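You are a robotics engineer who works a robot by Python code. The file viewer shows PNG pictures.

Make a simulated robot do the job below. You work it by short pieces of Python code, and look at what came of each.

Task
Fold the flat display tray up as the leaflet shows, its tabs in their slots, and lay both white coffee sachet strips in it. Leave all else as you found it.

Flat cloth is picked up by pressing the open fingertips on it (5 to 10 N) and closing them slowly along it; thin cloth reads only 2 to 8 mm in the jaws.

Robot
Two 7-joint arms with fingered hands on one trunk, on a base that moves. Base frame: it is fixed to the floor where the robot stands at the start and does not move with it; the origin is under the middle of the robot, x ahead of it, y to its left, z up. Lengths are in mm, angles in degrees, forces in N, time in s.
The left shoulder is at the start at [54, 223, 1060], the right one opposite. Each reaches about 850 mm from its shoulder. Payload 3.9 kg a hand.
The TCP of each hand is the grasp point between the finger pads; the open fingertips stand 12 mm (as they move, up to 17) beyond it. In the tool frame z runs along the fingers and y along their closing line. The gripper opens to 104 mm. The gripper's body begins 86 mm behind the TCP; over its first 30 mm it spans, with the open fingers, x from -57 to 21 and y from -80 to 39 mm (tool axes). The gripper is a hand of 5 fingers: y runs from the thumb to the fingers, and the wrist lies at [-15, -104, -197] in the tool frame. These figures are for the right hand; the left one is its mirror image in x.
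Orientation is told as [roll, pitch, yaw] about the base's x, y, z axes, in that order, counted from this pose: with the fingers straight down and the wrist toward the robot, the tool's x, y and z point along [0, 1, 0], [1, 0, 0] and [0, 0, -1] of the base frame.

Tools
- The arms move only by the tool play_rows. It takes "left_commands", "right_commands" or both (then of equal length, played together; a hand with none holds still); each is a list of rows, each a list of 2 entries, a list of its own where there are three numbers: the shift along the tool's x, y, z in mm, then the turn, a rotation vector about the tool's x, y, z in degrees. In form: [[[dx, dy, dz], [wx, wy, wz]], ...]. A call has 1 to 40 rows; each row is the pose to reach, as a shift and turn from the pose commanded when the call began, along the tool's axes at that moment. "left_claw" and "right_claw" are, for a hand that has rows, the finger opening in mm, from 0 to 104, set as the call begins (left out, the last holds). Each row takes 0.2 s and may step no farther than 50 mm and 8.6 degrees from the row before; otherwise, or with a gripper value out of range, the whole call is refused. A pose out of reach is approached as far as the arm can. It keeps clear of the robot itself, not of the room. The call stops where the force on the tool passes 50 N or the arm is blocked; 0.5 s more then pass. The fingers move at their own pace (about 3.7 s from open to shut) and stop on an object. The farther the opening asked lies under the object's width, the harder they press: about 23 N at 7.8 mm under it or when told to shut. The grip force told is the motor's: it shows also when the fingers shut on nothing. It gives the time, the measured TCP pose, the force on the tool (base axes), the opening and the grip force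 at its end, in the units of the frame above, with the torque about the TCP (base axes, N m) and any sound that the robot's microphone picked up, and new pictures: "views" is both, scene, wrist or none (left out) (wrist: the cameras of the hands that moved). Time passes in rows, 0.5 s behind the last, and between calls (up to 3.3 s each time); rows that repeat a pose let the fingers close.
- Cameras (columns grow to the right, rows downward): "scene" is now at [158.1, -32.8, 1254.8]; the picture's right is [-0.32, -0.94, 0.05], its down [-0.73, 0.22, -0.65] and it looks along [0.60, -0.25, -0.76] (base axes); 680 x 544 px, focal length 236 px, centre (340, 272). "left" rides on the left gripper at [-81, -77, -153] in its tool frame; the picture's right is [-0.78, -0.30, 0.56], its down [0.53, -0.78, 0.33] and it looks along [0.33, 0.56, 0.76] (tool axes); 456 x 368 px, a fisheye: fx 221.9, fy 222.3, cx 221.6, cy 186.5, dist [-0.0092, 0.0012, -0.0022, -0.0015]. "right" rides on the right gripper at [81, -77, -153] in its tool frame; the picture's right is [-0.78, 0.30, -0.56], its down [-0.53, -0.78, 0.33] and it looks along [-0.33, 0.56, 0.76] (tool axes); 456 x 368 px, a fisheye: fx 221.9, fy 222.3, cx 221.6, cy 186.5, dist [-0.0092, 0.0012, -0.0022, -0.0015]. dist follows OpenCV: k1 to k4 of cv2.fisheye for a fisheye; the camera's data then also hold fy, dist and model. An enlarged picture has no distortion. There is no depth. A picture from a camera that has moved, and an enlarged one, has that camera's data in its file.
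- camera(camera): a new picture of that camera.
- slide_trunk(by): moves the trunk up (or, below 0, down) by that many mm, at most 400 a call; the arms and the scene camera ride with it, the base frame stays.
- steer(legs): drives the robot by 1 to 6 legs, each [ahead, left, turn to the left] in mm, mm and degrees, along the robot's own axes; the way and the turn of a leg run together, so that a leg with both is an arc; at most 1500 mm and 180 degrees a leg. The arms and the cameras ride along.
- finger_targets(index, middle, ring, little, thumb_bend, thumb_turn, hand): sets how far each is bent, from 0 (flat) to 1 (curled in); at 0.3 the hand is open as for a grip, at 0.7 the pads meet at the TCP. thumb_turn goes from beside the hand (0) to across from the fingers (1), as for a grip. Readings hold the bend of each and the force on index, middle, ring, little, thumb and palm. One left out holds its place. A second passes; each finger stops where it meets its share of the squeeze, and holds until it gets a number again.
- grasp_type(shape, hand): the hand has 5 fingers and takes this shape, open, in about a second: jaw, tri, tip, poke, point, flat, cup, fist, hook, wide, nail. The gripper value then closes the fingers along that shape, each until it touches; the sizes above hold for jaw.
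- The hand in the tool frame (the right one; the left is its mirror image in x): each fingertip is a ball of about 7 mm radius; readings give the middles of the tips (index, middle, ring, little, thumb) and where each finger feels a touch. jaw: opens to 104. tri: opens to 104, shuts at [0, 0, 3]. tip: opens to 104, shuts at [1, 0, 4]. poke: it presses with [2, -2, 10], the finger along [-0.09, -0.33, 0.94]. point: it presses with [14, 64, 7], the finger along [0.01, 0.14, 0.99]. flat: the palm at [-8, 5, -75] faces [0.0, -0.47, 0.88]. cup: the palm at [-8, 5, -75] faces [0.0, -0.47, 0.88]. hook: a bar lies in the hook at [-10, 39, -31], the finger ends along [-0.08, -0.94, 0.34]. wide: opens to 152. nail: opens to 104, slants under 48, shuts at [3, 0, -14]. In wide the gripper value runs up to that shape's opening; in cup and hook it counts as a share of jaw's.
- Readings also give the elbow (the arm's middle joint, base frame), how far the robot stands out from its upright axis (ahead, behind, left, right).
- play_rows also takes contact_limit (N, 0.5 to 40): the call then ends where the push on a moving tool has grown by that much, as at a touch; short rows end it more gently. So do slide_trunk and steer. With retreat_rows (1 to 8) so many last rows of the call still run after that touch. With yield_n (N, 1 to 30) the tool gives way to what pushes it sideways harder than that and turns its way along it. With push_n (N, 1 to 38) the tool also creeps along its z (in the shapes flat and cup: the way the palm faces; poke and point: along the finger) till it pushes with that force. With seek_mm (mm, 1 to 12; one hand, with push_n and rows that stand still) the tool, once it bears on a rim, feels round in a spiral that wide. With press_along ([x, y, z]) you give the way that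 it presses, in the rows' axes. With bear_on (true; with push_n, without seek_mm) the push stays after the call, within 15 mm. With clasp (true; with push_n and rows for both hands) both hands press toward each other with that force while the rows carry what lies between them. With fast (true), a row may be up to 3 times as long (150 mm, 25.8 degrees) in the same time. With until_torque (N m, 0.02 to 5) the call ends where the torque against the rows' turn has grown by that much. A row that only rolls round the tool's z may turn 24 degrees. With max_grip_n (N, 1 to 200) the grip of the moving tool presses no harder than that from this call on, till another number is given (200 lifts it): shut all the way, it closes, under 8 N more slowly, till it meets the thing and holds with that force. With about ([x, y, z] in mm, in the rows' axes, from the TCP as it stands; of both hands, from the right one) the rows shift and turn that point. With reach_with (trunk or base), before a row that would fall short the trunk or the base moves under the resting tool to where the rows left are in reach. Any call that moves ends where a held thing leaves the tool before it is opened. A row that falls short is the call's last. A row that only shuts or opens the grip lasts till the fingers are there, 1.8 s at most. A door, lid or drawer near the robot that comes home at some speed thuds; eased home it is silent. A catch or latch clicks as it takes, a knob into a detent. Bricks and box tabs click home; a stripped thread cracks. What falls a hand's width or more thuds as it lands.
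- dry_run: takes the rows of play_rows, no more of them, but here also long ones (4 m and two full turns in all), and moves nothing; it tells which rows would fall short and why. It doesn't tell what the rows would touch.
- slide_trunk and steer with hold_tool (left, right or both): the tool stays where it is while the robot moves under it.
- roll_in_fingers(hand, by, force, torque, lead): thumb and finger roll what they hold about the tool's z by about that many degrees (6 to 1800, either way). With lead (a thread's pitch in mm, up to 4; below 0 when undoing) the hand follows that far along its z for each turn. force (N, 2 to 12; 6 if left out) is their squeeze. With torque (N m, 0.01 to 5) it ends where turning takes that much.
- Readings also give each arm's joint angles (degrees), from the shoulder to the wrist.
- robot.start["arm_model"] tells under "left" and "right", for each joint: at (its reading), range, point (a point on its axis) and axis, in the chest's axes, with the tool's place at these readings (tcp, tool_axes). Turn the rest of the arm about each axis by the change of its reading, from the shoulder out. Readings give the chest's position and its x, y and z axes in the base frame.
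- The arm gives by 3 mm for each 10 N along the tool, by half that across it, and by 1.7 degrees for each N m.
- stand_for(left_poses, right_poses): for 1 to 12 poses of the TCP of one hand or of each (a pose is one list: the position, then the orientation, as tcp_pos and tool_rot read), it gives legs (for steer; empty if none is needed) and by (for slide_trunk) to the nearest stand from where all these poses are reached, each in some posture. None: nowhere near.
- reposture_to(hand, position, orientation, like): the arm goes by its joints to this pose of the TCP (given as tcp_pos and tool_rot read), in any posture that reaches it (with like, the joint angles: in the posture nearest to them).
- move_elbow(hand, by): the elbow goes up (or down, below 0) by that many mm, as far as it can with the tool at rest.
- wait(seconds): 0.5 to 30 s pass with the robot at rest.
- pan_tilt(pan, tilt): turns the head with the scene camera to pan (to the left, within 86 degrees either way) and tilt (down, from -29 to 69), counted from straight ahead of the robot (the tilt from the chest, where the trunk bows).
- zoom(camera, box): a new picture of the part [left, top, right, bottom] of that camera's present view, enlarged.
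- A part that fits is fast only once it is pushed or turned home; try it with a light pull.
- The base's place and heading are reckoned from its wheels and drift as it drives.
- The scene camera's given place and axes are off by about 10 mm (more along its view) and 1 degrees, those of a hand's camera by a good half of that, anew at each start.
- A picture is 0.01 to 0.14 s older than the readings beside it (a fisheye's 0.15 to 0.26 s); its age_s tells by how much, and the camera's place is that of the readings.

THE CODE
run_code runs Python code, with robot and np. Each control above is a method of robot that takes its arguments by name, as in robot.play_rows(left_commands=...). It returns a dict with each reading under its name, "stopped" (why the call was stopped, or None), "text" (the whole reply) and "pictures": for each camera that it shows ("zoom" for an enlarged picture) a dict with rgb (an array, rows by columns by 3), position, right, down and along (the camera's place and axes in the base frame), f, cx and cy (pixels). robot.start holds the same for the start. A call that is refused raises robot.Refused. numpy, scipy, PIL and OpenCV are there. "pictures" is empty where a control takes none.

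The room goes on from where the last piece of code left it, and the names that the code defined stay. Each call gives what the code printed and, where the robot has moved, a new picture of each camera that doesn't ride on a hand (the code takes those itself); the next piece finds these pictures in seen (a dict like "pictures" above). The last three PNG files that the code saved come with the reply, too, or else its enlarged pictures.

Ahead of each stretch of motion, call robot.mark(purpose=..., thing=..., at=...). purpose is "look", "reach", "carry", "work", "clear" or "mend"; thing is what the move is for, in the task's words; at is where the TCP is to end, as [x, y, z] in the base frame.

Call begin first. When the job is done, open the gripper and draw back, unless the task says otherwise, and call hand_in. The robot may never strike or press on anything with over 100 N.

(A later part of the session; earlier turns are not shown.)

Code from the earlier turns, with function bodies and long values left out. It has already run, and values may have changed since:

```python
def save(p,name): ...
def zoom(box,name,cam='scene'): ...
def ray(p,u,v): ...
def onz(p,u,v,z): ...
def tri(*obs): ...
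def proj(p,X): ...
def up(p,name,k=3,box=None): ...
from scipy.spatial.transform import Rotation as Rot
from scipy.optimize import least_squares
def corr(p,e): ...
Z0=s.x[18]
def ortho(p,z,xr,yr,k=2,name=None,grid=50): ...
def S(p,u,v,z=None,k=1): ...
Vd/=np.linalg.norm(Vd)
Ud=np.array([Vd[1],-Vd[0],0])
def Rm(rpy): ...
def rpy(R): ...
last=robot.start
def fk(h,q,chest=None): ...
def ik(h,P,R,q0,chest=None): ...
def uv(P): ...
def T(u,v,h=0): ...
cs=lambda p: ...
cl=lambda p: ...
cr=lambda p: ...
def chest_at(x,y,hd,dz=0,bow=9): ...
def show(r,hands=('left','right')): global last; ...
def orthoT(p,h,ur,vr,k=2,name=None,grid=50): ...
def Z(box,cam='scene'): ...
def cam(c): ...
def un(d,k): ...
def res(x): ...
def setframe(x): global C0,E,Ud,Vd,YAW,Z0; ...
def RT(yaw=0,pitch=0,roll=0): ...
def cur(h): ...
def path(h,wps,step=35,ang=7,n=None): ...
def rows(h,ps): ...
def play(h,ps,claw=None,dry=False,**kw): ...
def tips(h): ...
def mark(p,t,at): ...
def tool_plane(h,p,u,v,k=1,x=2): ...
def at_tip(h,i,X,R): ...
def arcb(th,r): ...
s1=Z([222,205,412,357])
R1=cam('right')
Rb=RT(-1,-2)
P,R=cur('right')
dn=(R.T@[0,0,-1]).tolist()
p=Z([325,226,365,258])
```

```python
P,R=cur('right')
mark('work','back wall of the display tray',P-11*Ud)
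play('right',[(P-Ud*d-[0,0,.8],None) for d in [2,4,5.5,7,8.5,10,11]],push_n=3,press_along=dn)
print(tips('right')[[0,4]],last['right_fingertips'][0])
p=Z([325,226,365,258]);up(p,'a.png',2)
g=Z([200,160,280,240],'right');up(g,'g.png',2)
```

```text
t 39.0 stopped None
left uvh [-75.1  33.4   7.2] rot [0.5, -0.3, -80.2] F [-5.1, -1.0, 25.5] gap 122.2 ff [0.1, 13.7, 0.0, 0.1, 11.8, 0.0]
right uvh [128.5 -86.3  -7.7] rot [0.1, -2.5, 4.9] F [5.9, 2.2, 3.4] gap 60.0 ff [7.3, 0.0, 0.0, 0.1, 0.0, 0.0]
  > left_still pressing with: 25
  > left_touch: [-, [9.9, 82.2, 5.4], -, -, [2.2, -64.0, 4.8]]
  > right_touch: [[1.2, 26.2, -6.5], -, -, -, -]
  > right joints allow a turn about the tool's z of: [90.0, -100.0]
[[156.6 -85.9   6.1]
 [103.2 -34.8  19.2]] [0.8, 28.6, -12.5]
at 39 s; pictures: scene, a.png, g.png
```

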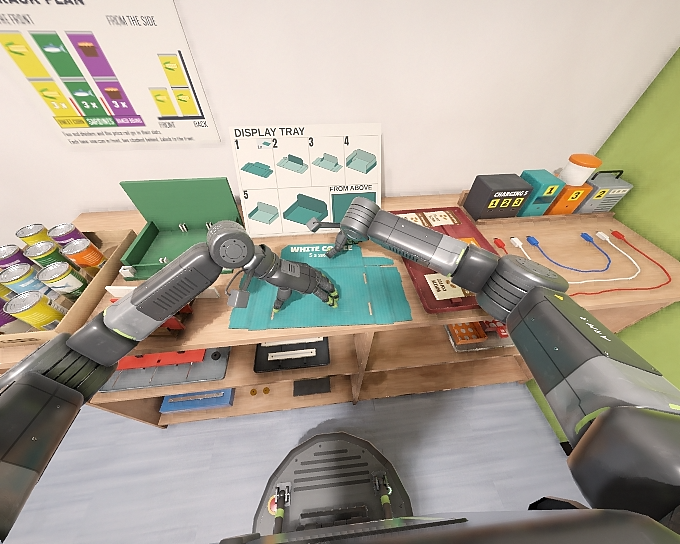

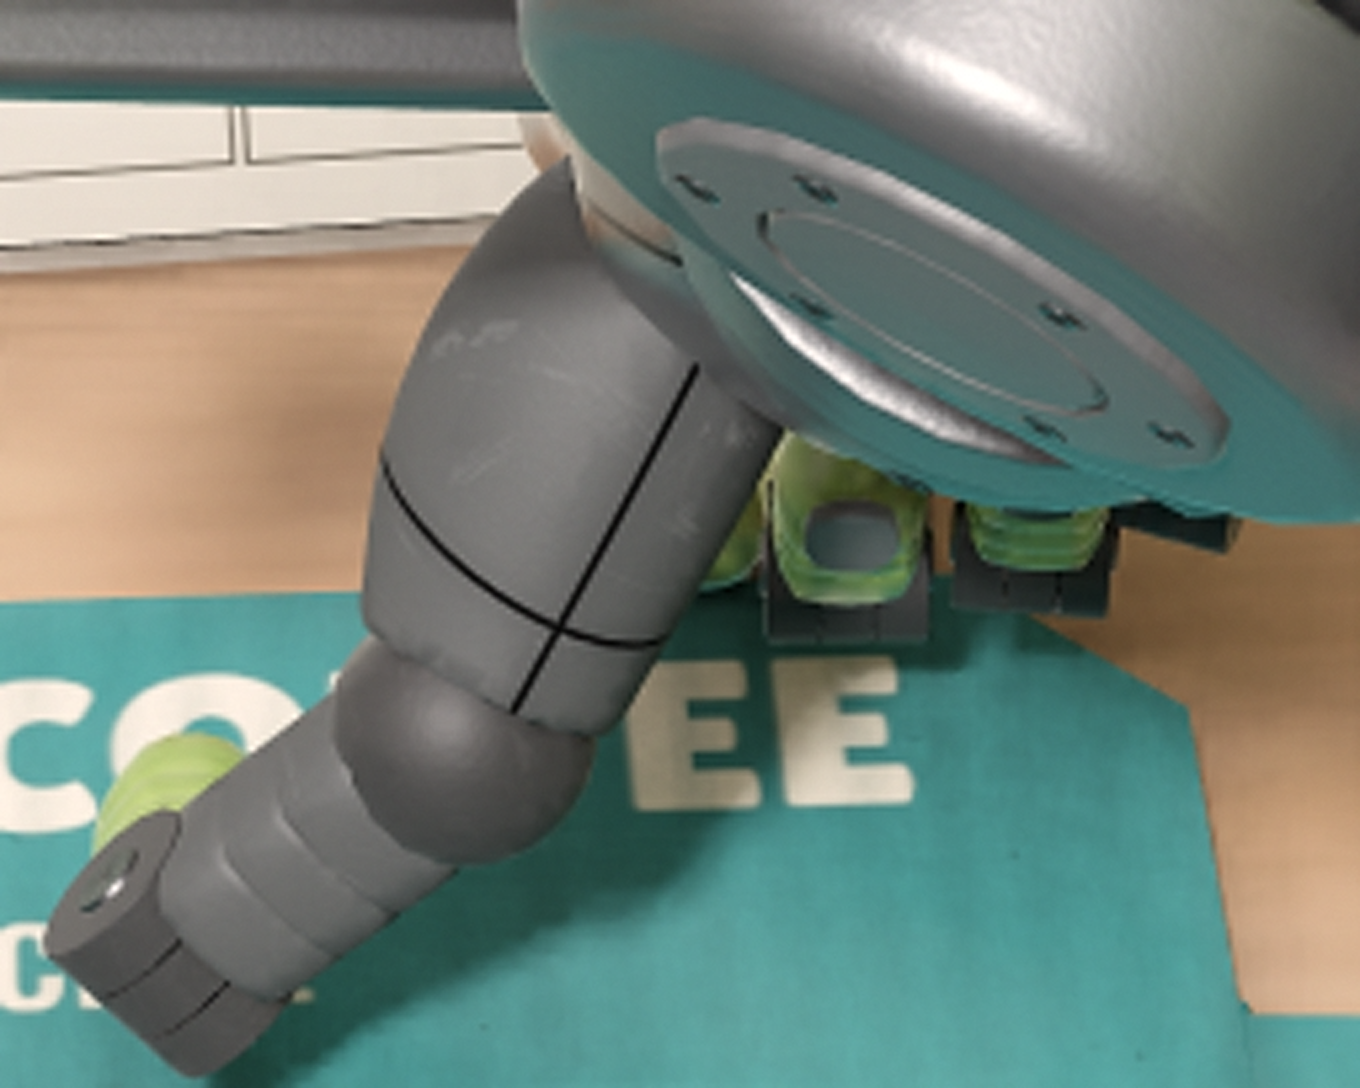

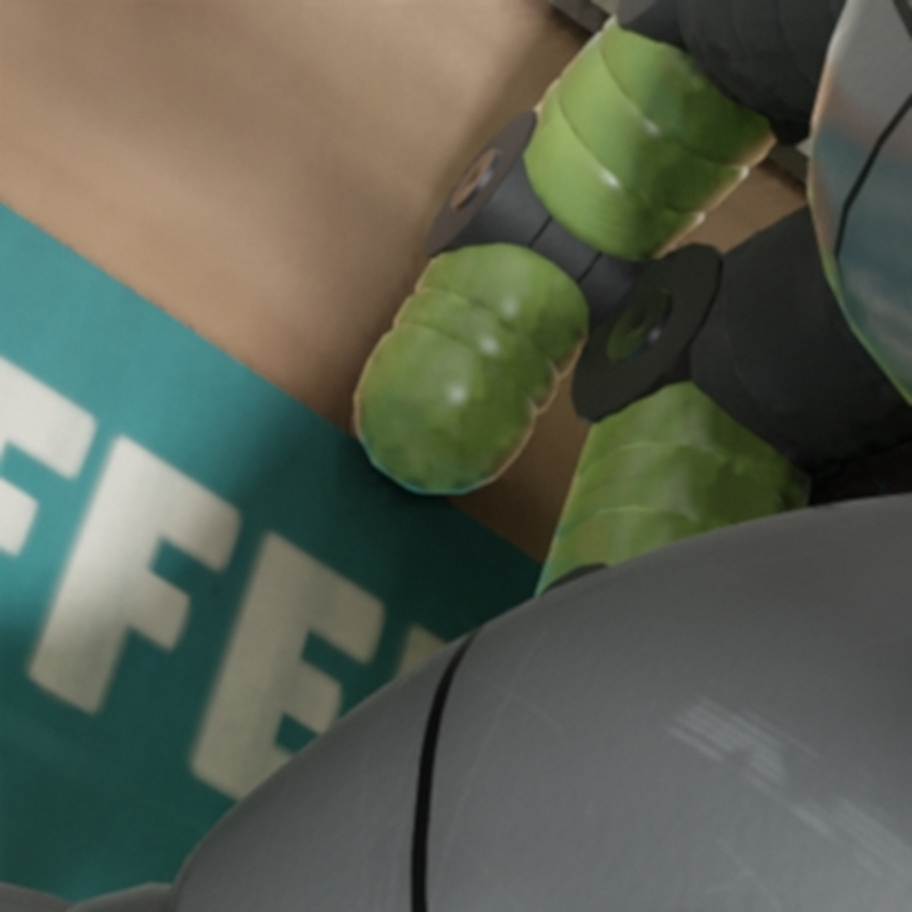

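```python
P,R=cur('right')
mark('work','back wall of the display tray',P+[0,0,16])
play('right',[(P+[0,0,d]-Ud*(.8+d*d/200),None) for d in [.5,1.5,3,5,8,12,16]],push_n=6,press_along=(R.T@-Ud).tolist())
print(tips('right')[[0,4]],last['right_fingertips'][0])
p=Z([300,210,400,290]);up(p,'a.png',2)
g=Z([200,160,280,240],'right');up(g,'g.png',2)
```

```text
t 40.9 stopped None
left uvh [-75.3  33.7   7.2] rot [0.5, -0.3, -80.2] F [-5.1, -1.4, 25.4] gap 122.1 ff [0.1, 13.4, 0.1, 0.0, 11.7, 0.0]
right uvh [126.7 -86.9   4.5] rot [-0.1, -1.9, 5.0] F [4.2, 2.6, -1.3] gap 61.0 ff [4.5, 0.0, 0.1, 0.0, 0.1, 0.1]
  > left_still pressing with: 25
  > left_touch: [-, [9.7, 83.0, 5.4], -, -, [1.5, -63.6, 4.2]]
  > right_touch: [[-4.4, 27.2, -6.0], -, -, -, -]
  > right joints allow a turn about the tool's z of: [90.0, -100.0]
[[156.1 -86.1  16.8]
 [101.6 -35.3  31.5]] [1.1, 29.8, -11.3]
at 41 s; pictures: scene, a.png, g.png
```

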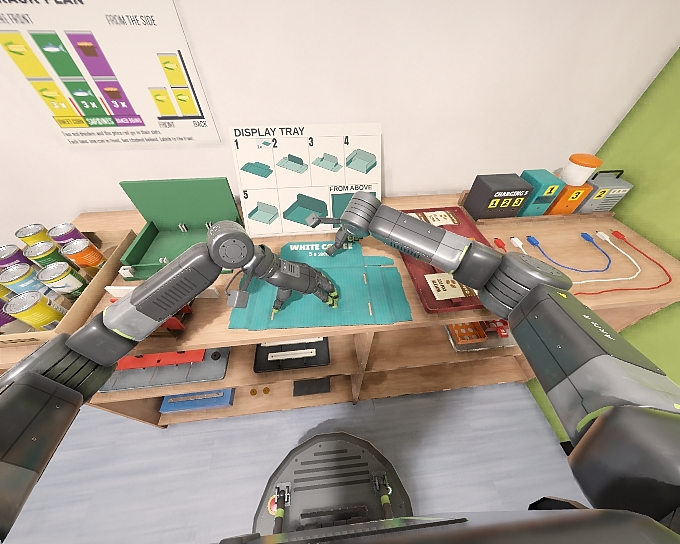

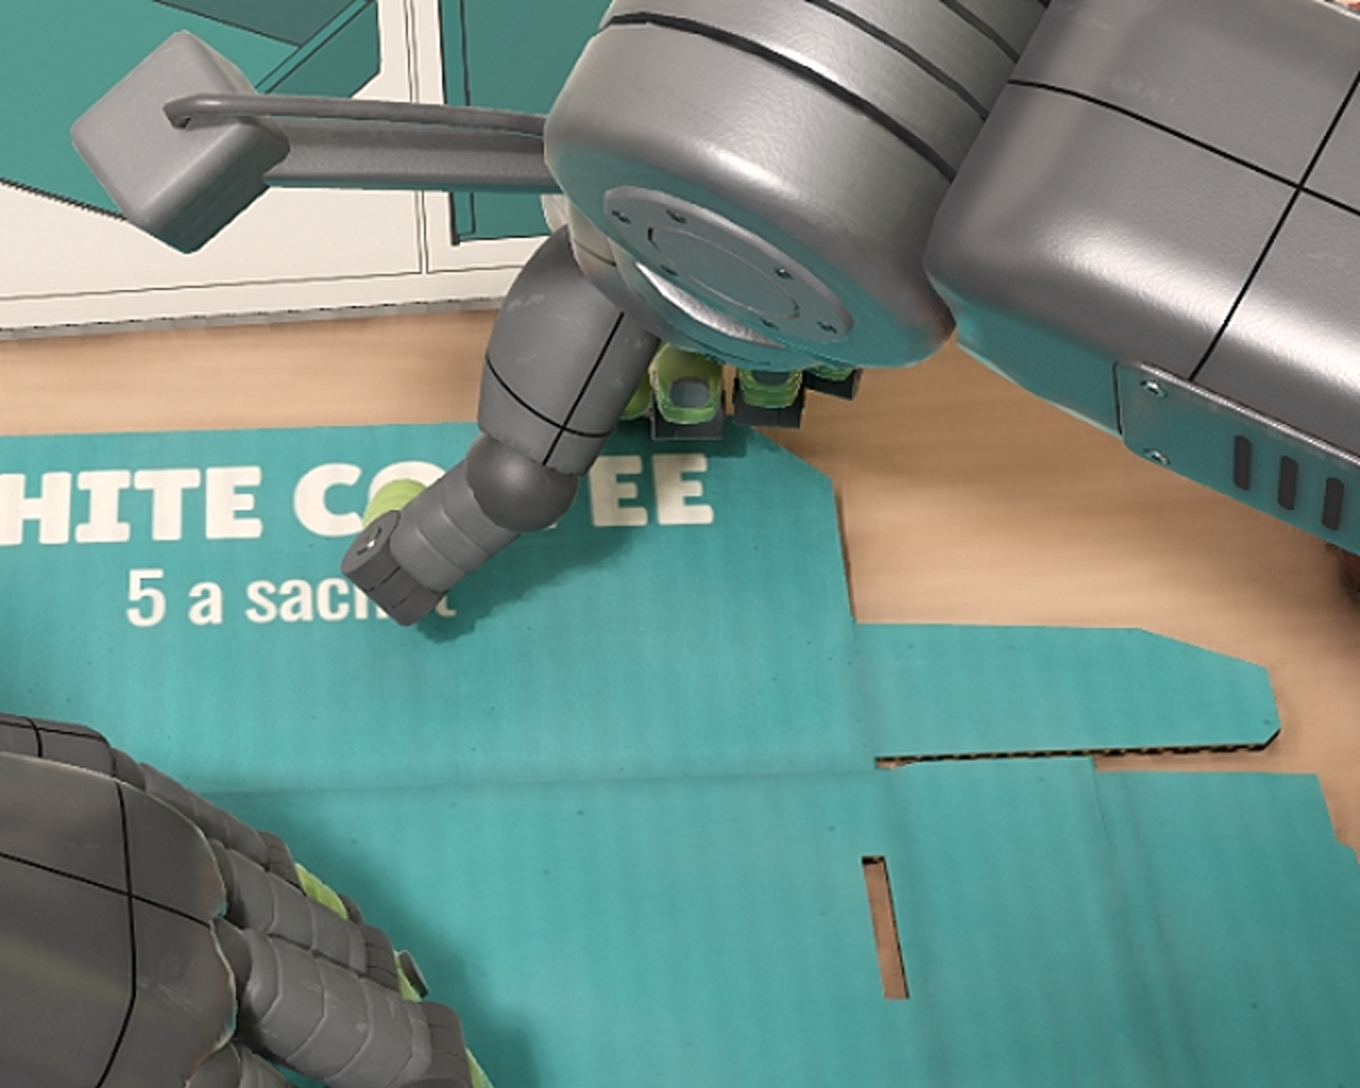

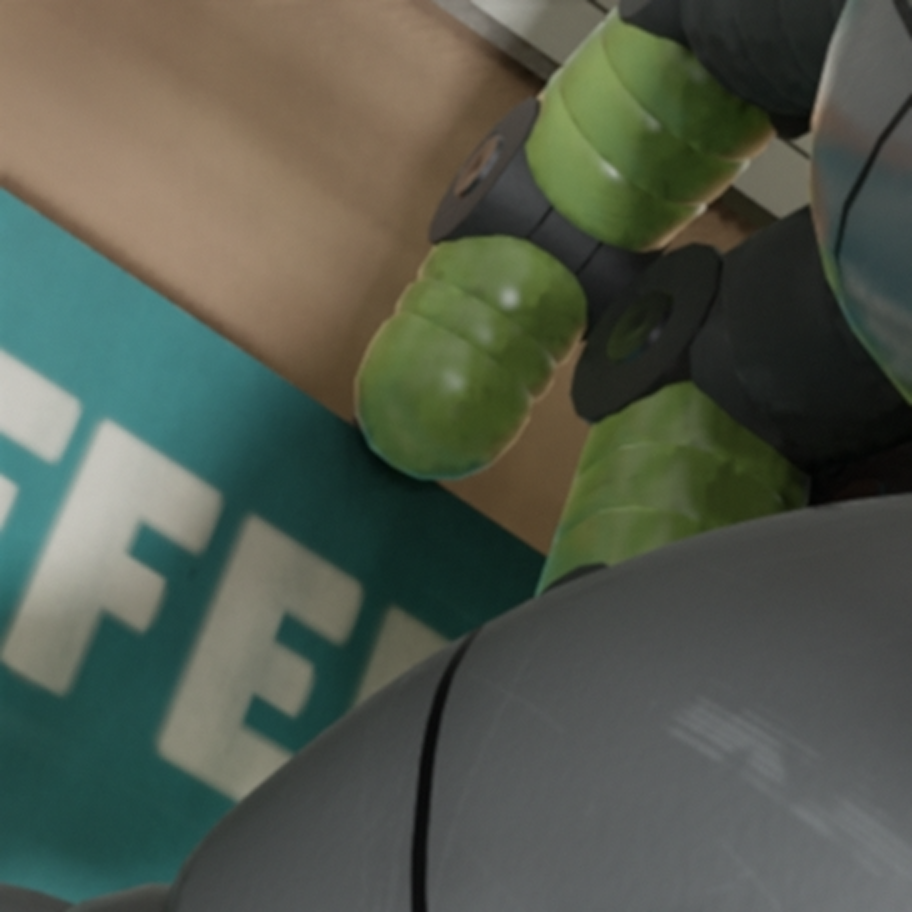

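```python
UH=51.3
def seg(th0,th1,n,dr,**kw):
    P,R=cur('right');e=lambda t,r:Ud*r*np.cos(np.radians(t))+np.array([0,0,r*np.sin(np.radians(t))])
    ps=[(P+e(th0+(th1-th0)*s,99.5-dr*s)-e(th0,99.5),None) for s in np.linspace(0,1,n+1)[1:]]
    mark('work','back wall of the display tray',ps[-1][0])
    if 'push_n' in kw: kw['press_along']=(R.T@-e((th0+th1)/2,1)).tolist()
    play('right',ps,**kw)
    t=tips('right')[0];print(t,last['right_fingertips'][0],'r',np.hypot(t[0]-UH,t[2]+1.4),'ang',np.degrees(np.arctan2(t[2]+1.4,t[0]-UH)))
seg(6.5,46,11,3,push_n=5.5)
p=Z([270,190,410,302]);up(p,'a.png',2)
g=Z([200,160,280,240],'right');up(g,'g.png',2)
```

```text
t 43.7 stopped None
left uvh [-75.6  33.7   7.2] rot [0.6, -0.3, -80.2] F [-5.3, -0.6, 24.2] gap 122.1 ff [0.0, 13.0, 0.1, 0.0, 11.6, 0.1]
right uvh [ 76.1 -88.1  55.1] rot [-0.1, -2.0, 4.9] F [0.6, 0.1, -0.3] gap 56.7 ff [0.0, 0.0, 0.0, 0.0, 0.1, 0.1]
  > left_still pressing with: 25
  > left_touch: [-, [9.6, 83.5, 6.2], -, -, [2.3, -62.9, 4.5]]
  > right joints allow a turn about the tool's z of: [120.0, -140.0]
[100.7 -86.6  69.8] [1.8, 25.1, -13.8] r 86.65994541619655 ang 55.23345879296027
at 44 s; pictures: scene, a.png, g.png
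```

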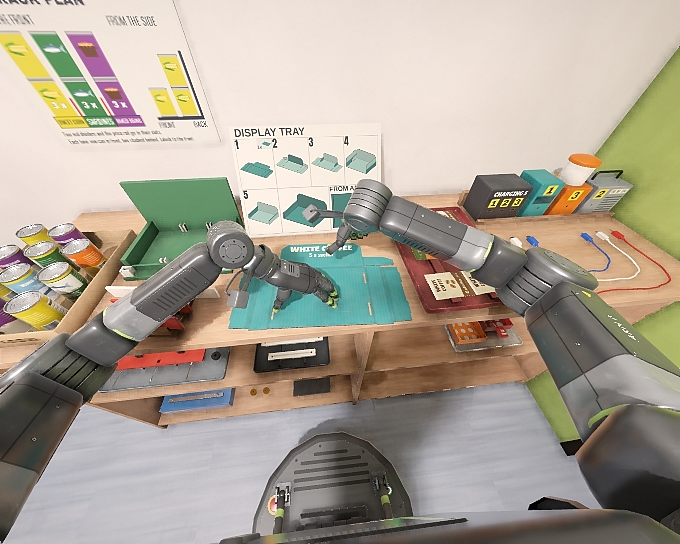

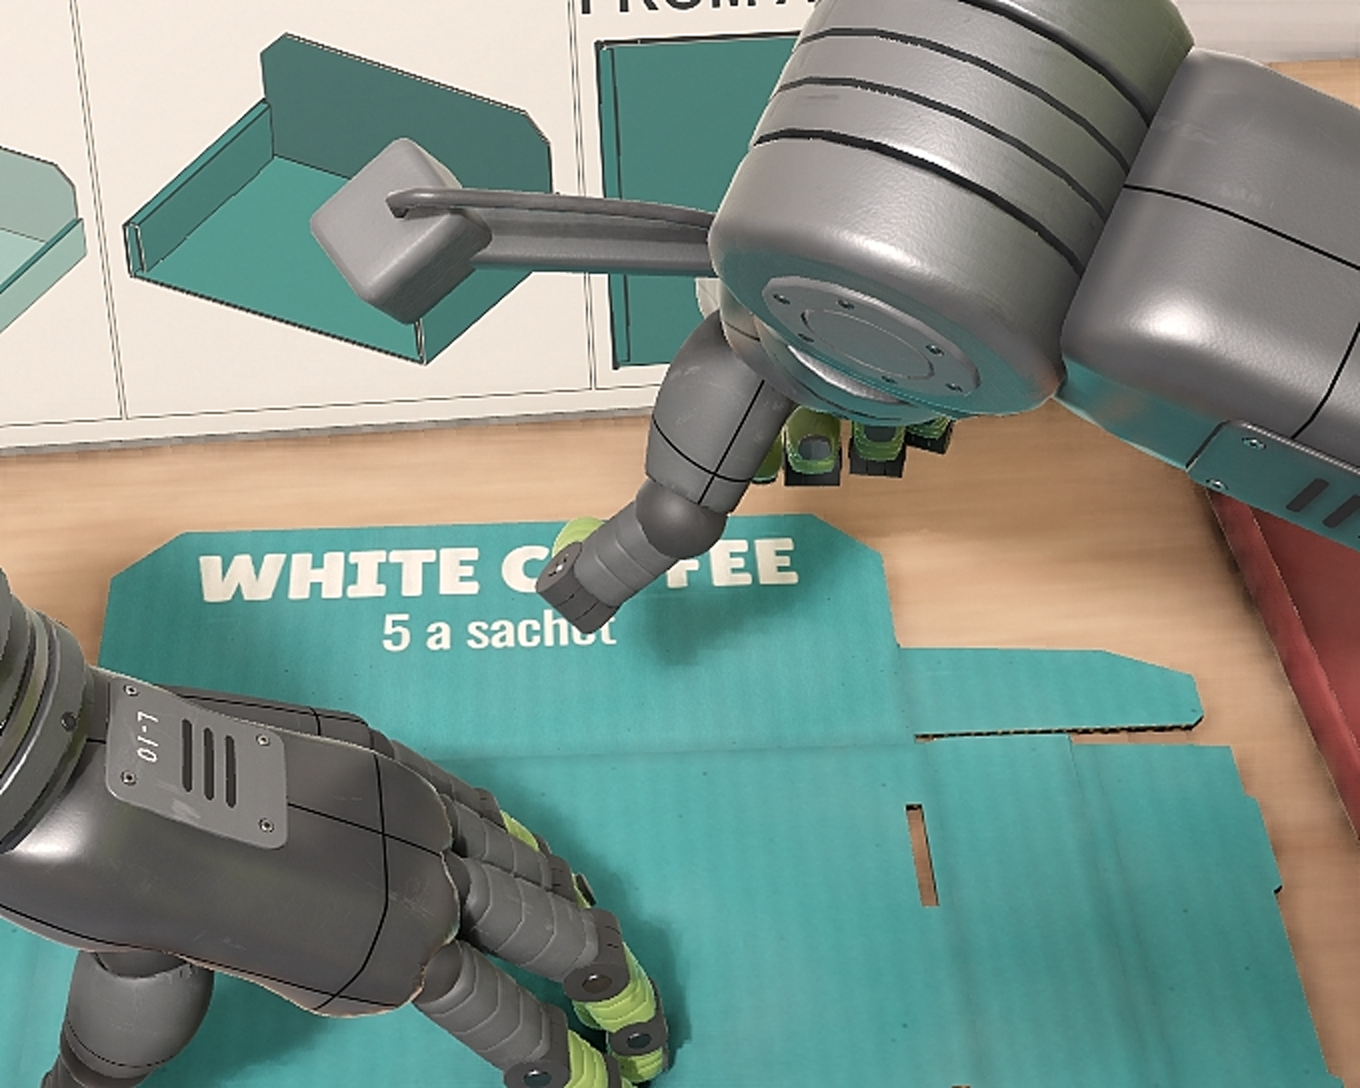

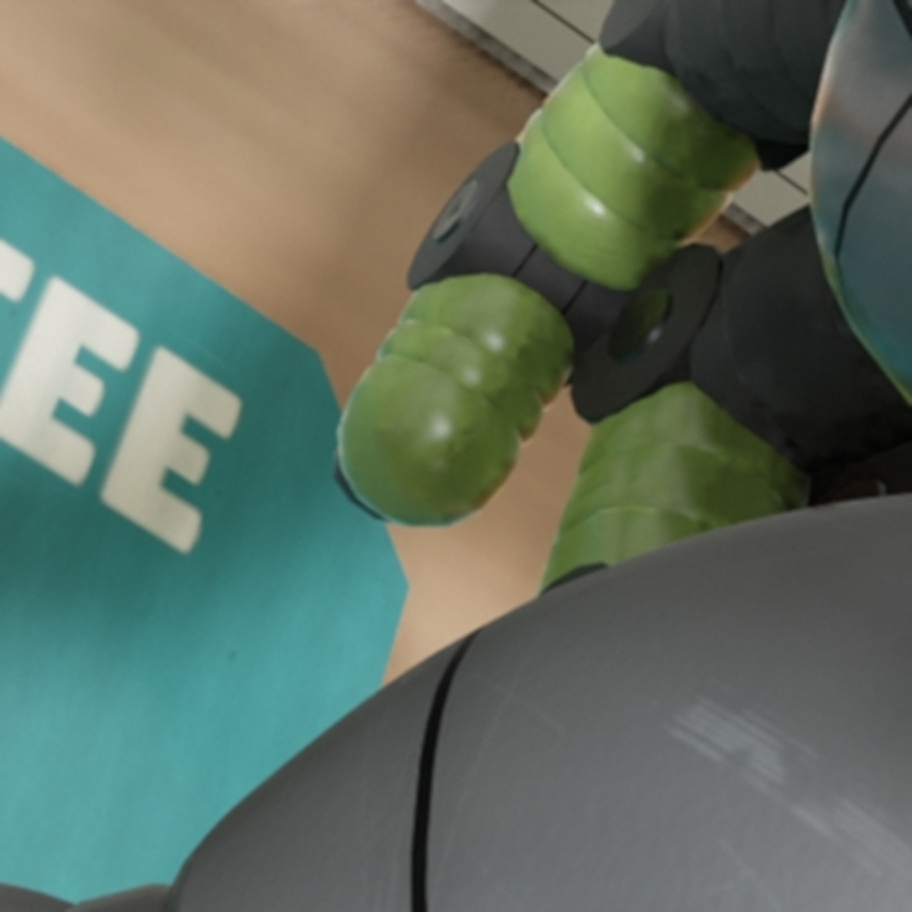

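```python
s1=Z([222,205,412,357]);orthoT(cs(s1),0,(-160,240),(-290,290),2.3,'o1.png');R1=cam('right');orthoT(cr(R1),0,(0,240),(-290,290),2.3,'o2.png');
for q in [(812,514),(883,553),(900,647),(185,532),(912,805),(928,906)]: print(uv(S(p,*q,k=2)))
X,e=tri((cs(p),812/2,514/2),(cr(g),320/2,352/2));print(uv(X),e)
```

```text
[ 151.2 -111.3   -0. ]
[ 131.7 -131.1    0. ]
[  90.2 -130.3   -0. ]
[155.8  84.7   0. ]
[  27.5 -124.5   -0. ]
[  -8.8 -123.4    0. ]
[ 148.9 -111.3    2.5] [0.6, 0.6]
at 44 s; pictures: o1.png, o2.png
```

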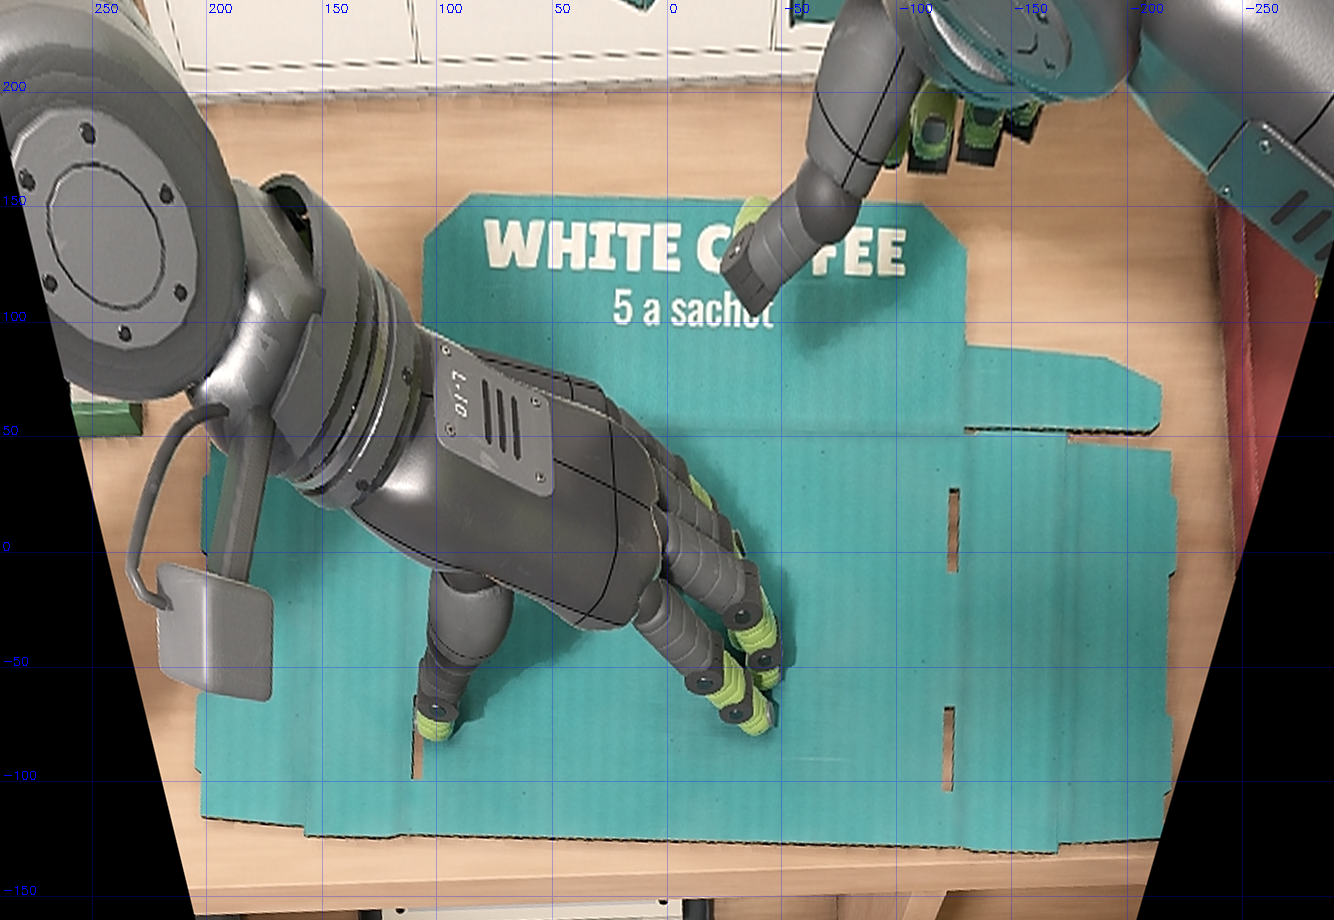

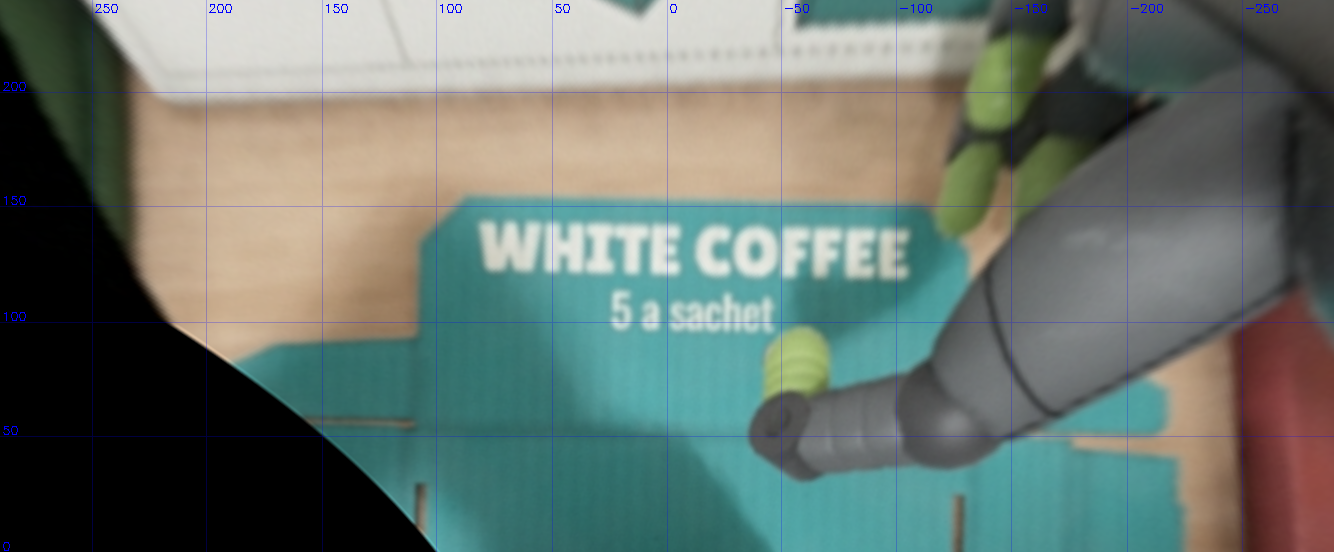

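```python
g=Z([222,160,272,210],'right');up(g,'g.png',3)
R1=cam('right');up(R1,'R.png',4,[130,120,330,320])
p=Z([330,225,370,257]);up(p,'a.png',2)
```

```text
at 44 s; pictures: g.png, R.png, a.png
```

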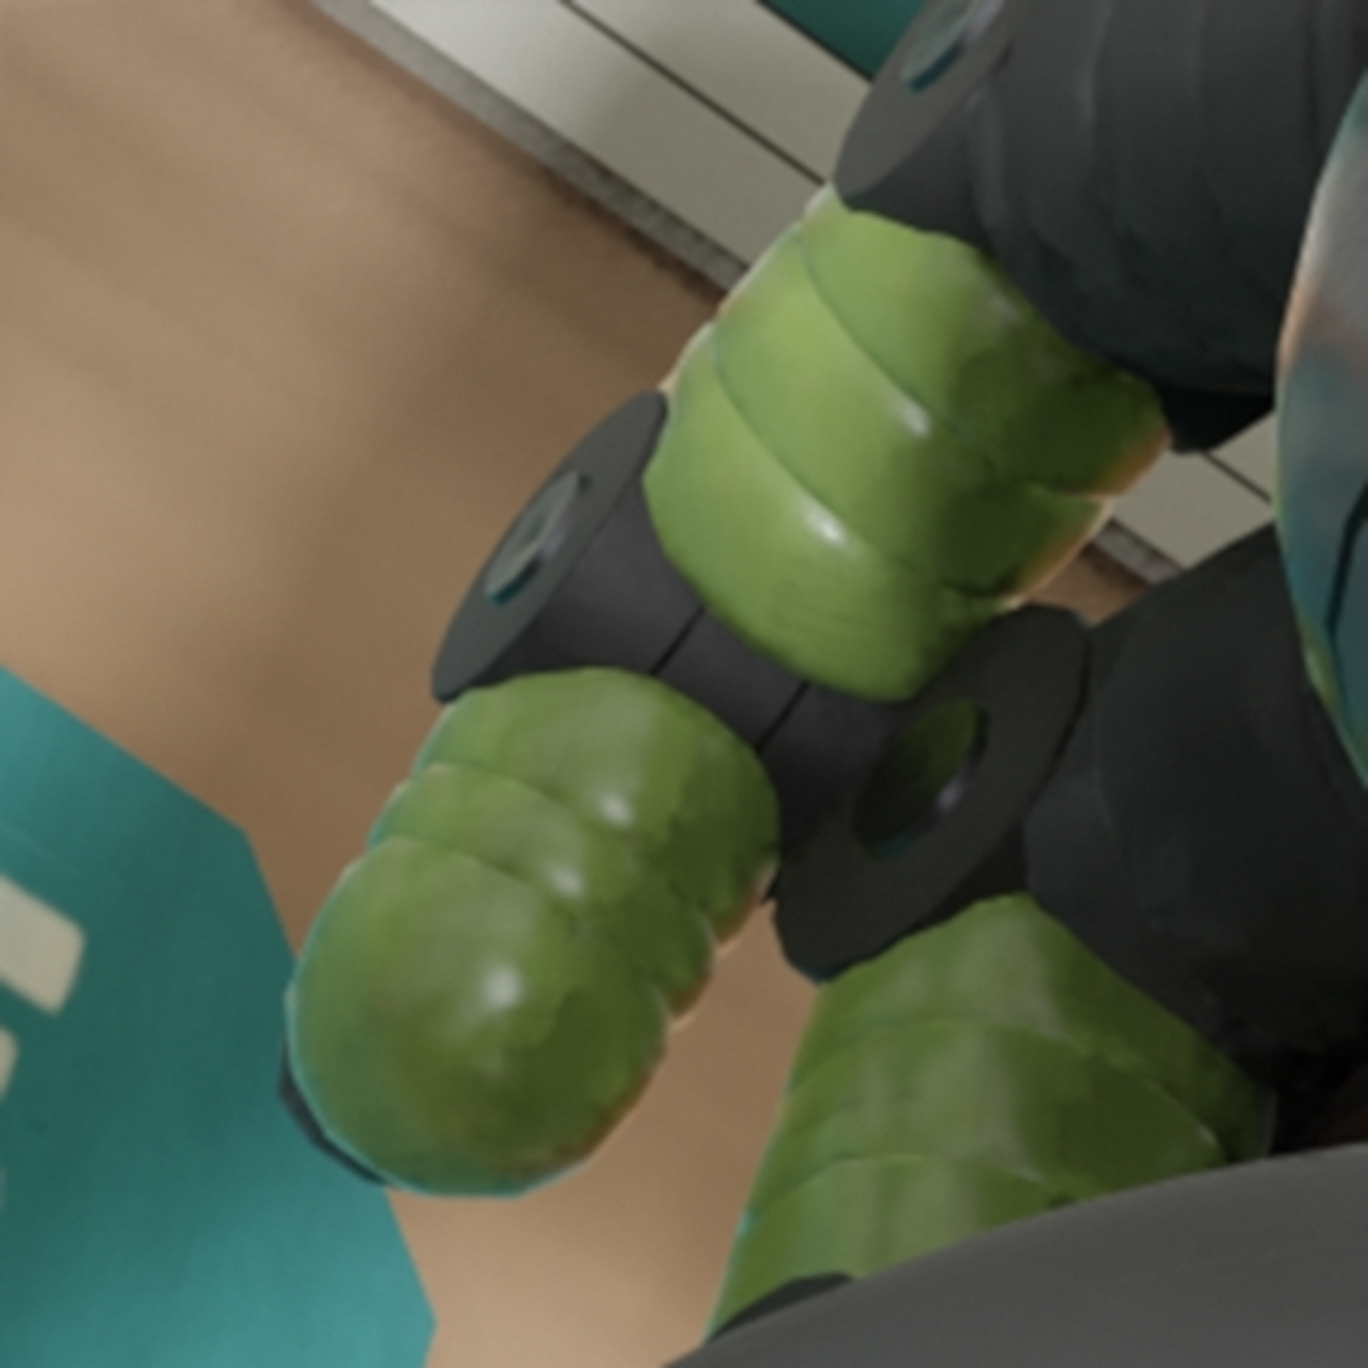

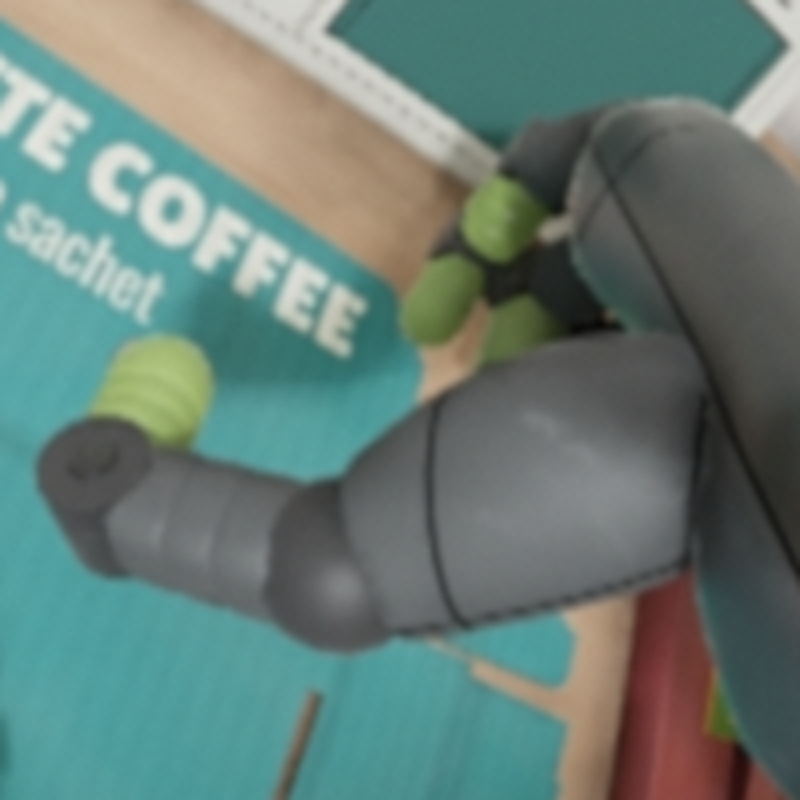

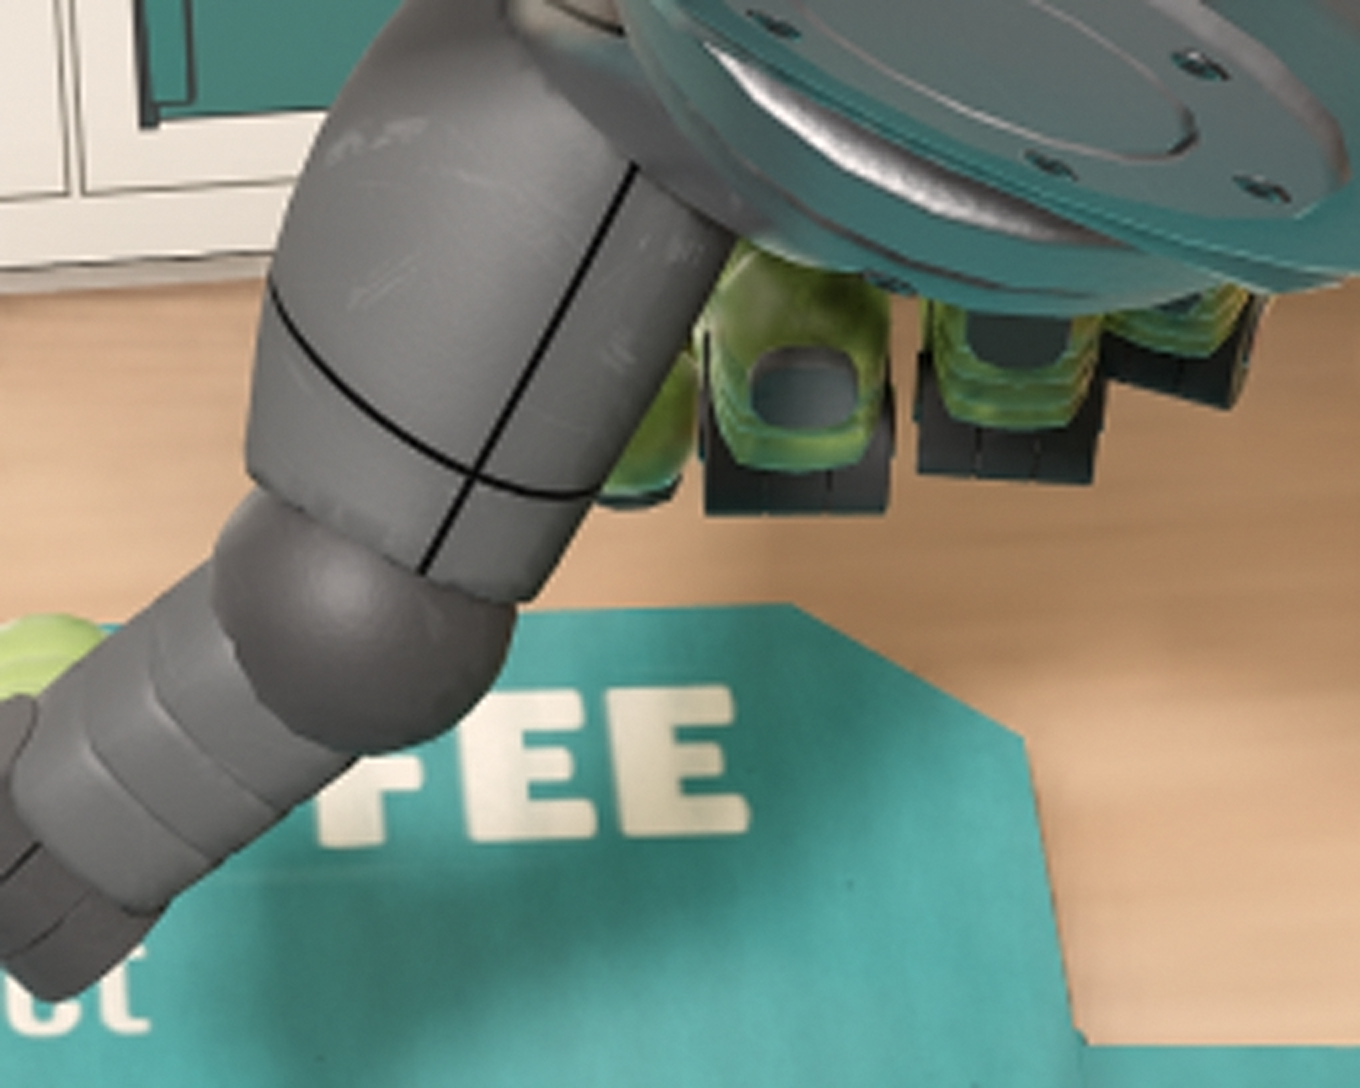

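```python
def circ_axis(h,p,pts,k,x0):
    P,R=cur(h);rs=[ray(p,(u+.5)/k-.5,(v+.5)/k-.5) for u,v in pts];o=R.T@(rs[0][0]-P);D=np.array([R.T@d for _,d in rs])
    m=D.mean(0);c0=o+m*(x0-o[0])/m[0]
    def f(x):
        n=np.array([1,x[0],x[1]]);c=np.array([x0,x[2],x[3]]);X=o+D*(((c-o)@n)/(D@n))[:,None]
        return (np.linalg.norm(X-c,axis=1)-x[4])/x[4]
    s=least_squares(f,[0,0,c0[1],c0[2],7]);return s.x.round(3).tolist(),s.cost
print(circ_axis('right',g,[(650,391),(612,412),(560,462),(500,545),(455,620),(432,680),(442,700),(480,680),(540,620),(595,540),(645,460),(667,410)],3,11))
print(circ_axis('right',g,[(1045,606),(1088,630),(1080,700),(1030,815),(950,910),(820,982),(782,950),(777,880),(900,705),(990,625)],3,-3))
play('right',path('right',[at_tip('right',0,T(156,-86,20),RT(-1,30)),at_tip('right',0,T(140,-86,55),RT(-1,30)),at_tip('right',0,T(100,-86,90),RT(-1,30))]),dry=True)
for yw,rl in[(0,0),(-12,7)]:
  for u,h in[(156,20),(140,55),(100,90)]:
    w=at_tip('right',0,T(u,-86,h),Rot.from_rotvec(Vd*np.radians(30)).as_matrix()@RT(yw,0,rl));print(ik('right',*w,np.array(last['right_joint angles'])))
```

```text
([0.116, 0.152, 33.91, -24.372, 6.873], np.float64(0.00482848636479522))
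([0.078, 0.047, 29.02, -31.187, 8.064], np.float64(0.004790069236593561))
every row is in reach
right fingertips at the last pose, as now bent (base frame): [[709.0, -192.0, 942.0], [702.0, -204.0, 984.0], [704.0, -220.0, 993.0], [707.0, -232.0, 1000.0], [669.0, -146.0, 979.0]]
(array([ 84.7,   2.2, -68.8,  30.1,  64.3, -86. ,  26.9]), np.float64(0.0036100646533014156))
(array([ 87.7,   8. , -74. ,  42.4,  70.8, -89.7,  33.8]), np.float64(0.0017456894489266397))
(array([ 92.4,  16.3, -80.9,  60.9,  79.6, -91.9,  44.8]), np.float64(0.0010963785355233048))
(array([ 84.4,   3.6, -70.5,  34.2,  63.9, -86.8,  43.5]), np.float64(0.002499126514292772))
(array([ 87.8,   8.8, -75.5,  45.2,  70.3, -90.2,  49.8]), np.float64(0.0014665787221610769))
(array([ 92.9,  16.6, -82.3,  62.8,  79.2, -92.3,  60.3]), np.float64(0.001009229578296158))
at 44 s; pictures: scene
```

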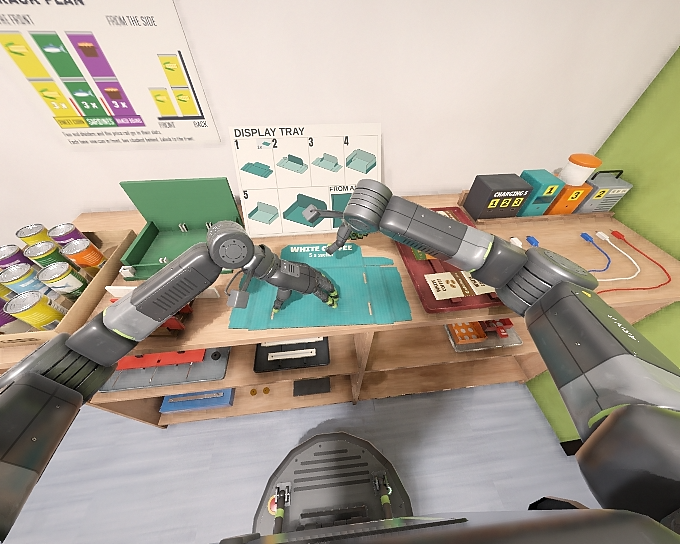

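```python
mark('mend','back wall of the display tray',T(105,-118,-8))
show(robot.finger_targets(hand='right',index=.3,thumb_turn=.35),['right'])
print(last['right_fingertips'])
Rb=RT(14,-16)
w=at_tip('right',0,T(159.5,-97,8),Rb)
print([uv(w[0]+Rb@np.array(t)) for t in last['right_fingertips']],'cam',uv(w[0]+Rb@[81,-77,-153]))
play('right',path('right',[at_tip('right',0,T(159.5,-97,22),Rb),w],n=6))
P,R=cur('right');dn=(R.T@[0,0,-1]).tolist();print(tips('right')[0])
play('right',[(P,None)]*4,push_n=2,press_along=dn)
print(tips('right')[[0,4]],last['right_fingertips'][0])
p=Z([325,222,385,270]);up(p,'a.png',2)
g=Z([195,135,275,215],'right');up(g,'g.png',2)
```

```text
t 45.0 stopped None
right uvh [ 76.2 -88.1  55.4] rot [0.1, -2.1, 4.9] F [0.8, -0.1, 0.3] gap 70.7 ff [0.0, 0.0, 0.0, 0.0, 0.1, 0.0]
  > left_mean force: [-4.88, -0.08, 24.47]
  > left_still pressing with: 25
  > left_touch: [-, [10.3, 83.5, 6.6], -, -, [2.4, -64.2, 5.3]]
  > right_mean force: [-0.19, -0.05, -0.03]
[[4.9, 19.7, -4.4], [-8.7, -3.3, -46.8], [-25.0, -7.0, -54.3], [-36.0, -7.9, -61.9], [70.2, -17.5, -45.9]]
[array([159.5, -97. ,   8. ]), array([ 130. , -118.4,   42.4]), array([ 128.5, -135.5,   48.6]), array([ 128.3, -146.9,   55.7]), array([ 97.9, -45.1,  37.6])] cam [ 11.2 -55.6 124.2]
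t 46.8 stopped None
left uvh [-75.7  33.7   7.2] rot [0.6, -0.3, -80.2] F [-4.5, -0.2, 24.9] gap 122.1 ff [0.0, 13.5, 0.0, 0.0, 11.2, 0.1]
right uvh [ 144.2 -105.5   -0.6] rot [0.1, -15.8, 19.6] F [0.3, 0.1, 0.4] gap 85.7 ff [0.0, 0.0, 0.0, 0.1, 0.1, 0.1]
  > left_still pressing with: 25
  > left_touch: [-, [10.7, 82.7, 6.1], -, -, [1.7, -64.3, 5.5]]
  > right joints allow a turn about the tool's z of: [130.0, -110.0]
[181.1 -90.5   5.2]
t 48.1 stopped None
left uvh [-75.6  33.7   7.2] rot [0.6, -0.3, -80.2] F [-4.7, -0.1, 25.2] gap 122.1 ff [0.1, 13.3, 0.1, 0.1, 11.4, 0.0]
right uvh [ 141.5 -105.8   -4.6] rot [0.2, -15.9, 19.4] F [-0.2, 0.4, -0.8] gap 95.4 ff [0.1, 0.0, 0.0, 0.0, 0.0, 0.0]
  > left_mean force: [-4.65, 0.09, 24.66]
  > left_still pressing with: 25
  > left_touch: [-, [10.0, 83.1, 6.6], -, -, [2.0, -64.2, 4.2]]
  > right_mean force: [0.0, -0.03, -0.28]
  > right joints allow a turn about the tool's z of: [130.0, -110.0]
[[194.8 -86.5   8.2]
 [ 96.2 -44.8  35. ]] [6.1, 57.7, 3.2]
at 48 s; pictures: scene, a.png, g.png
```

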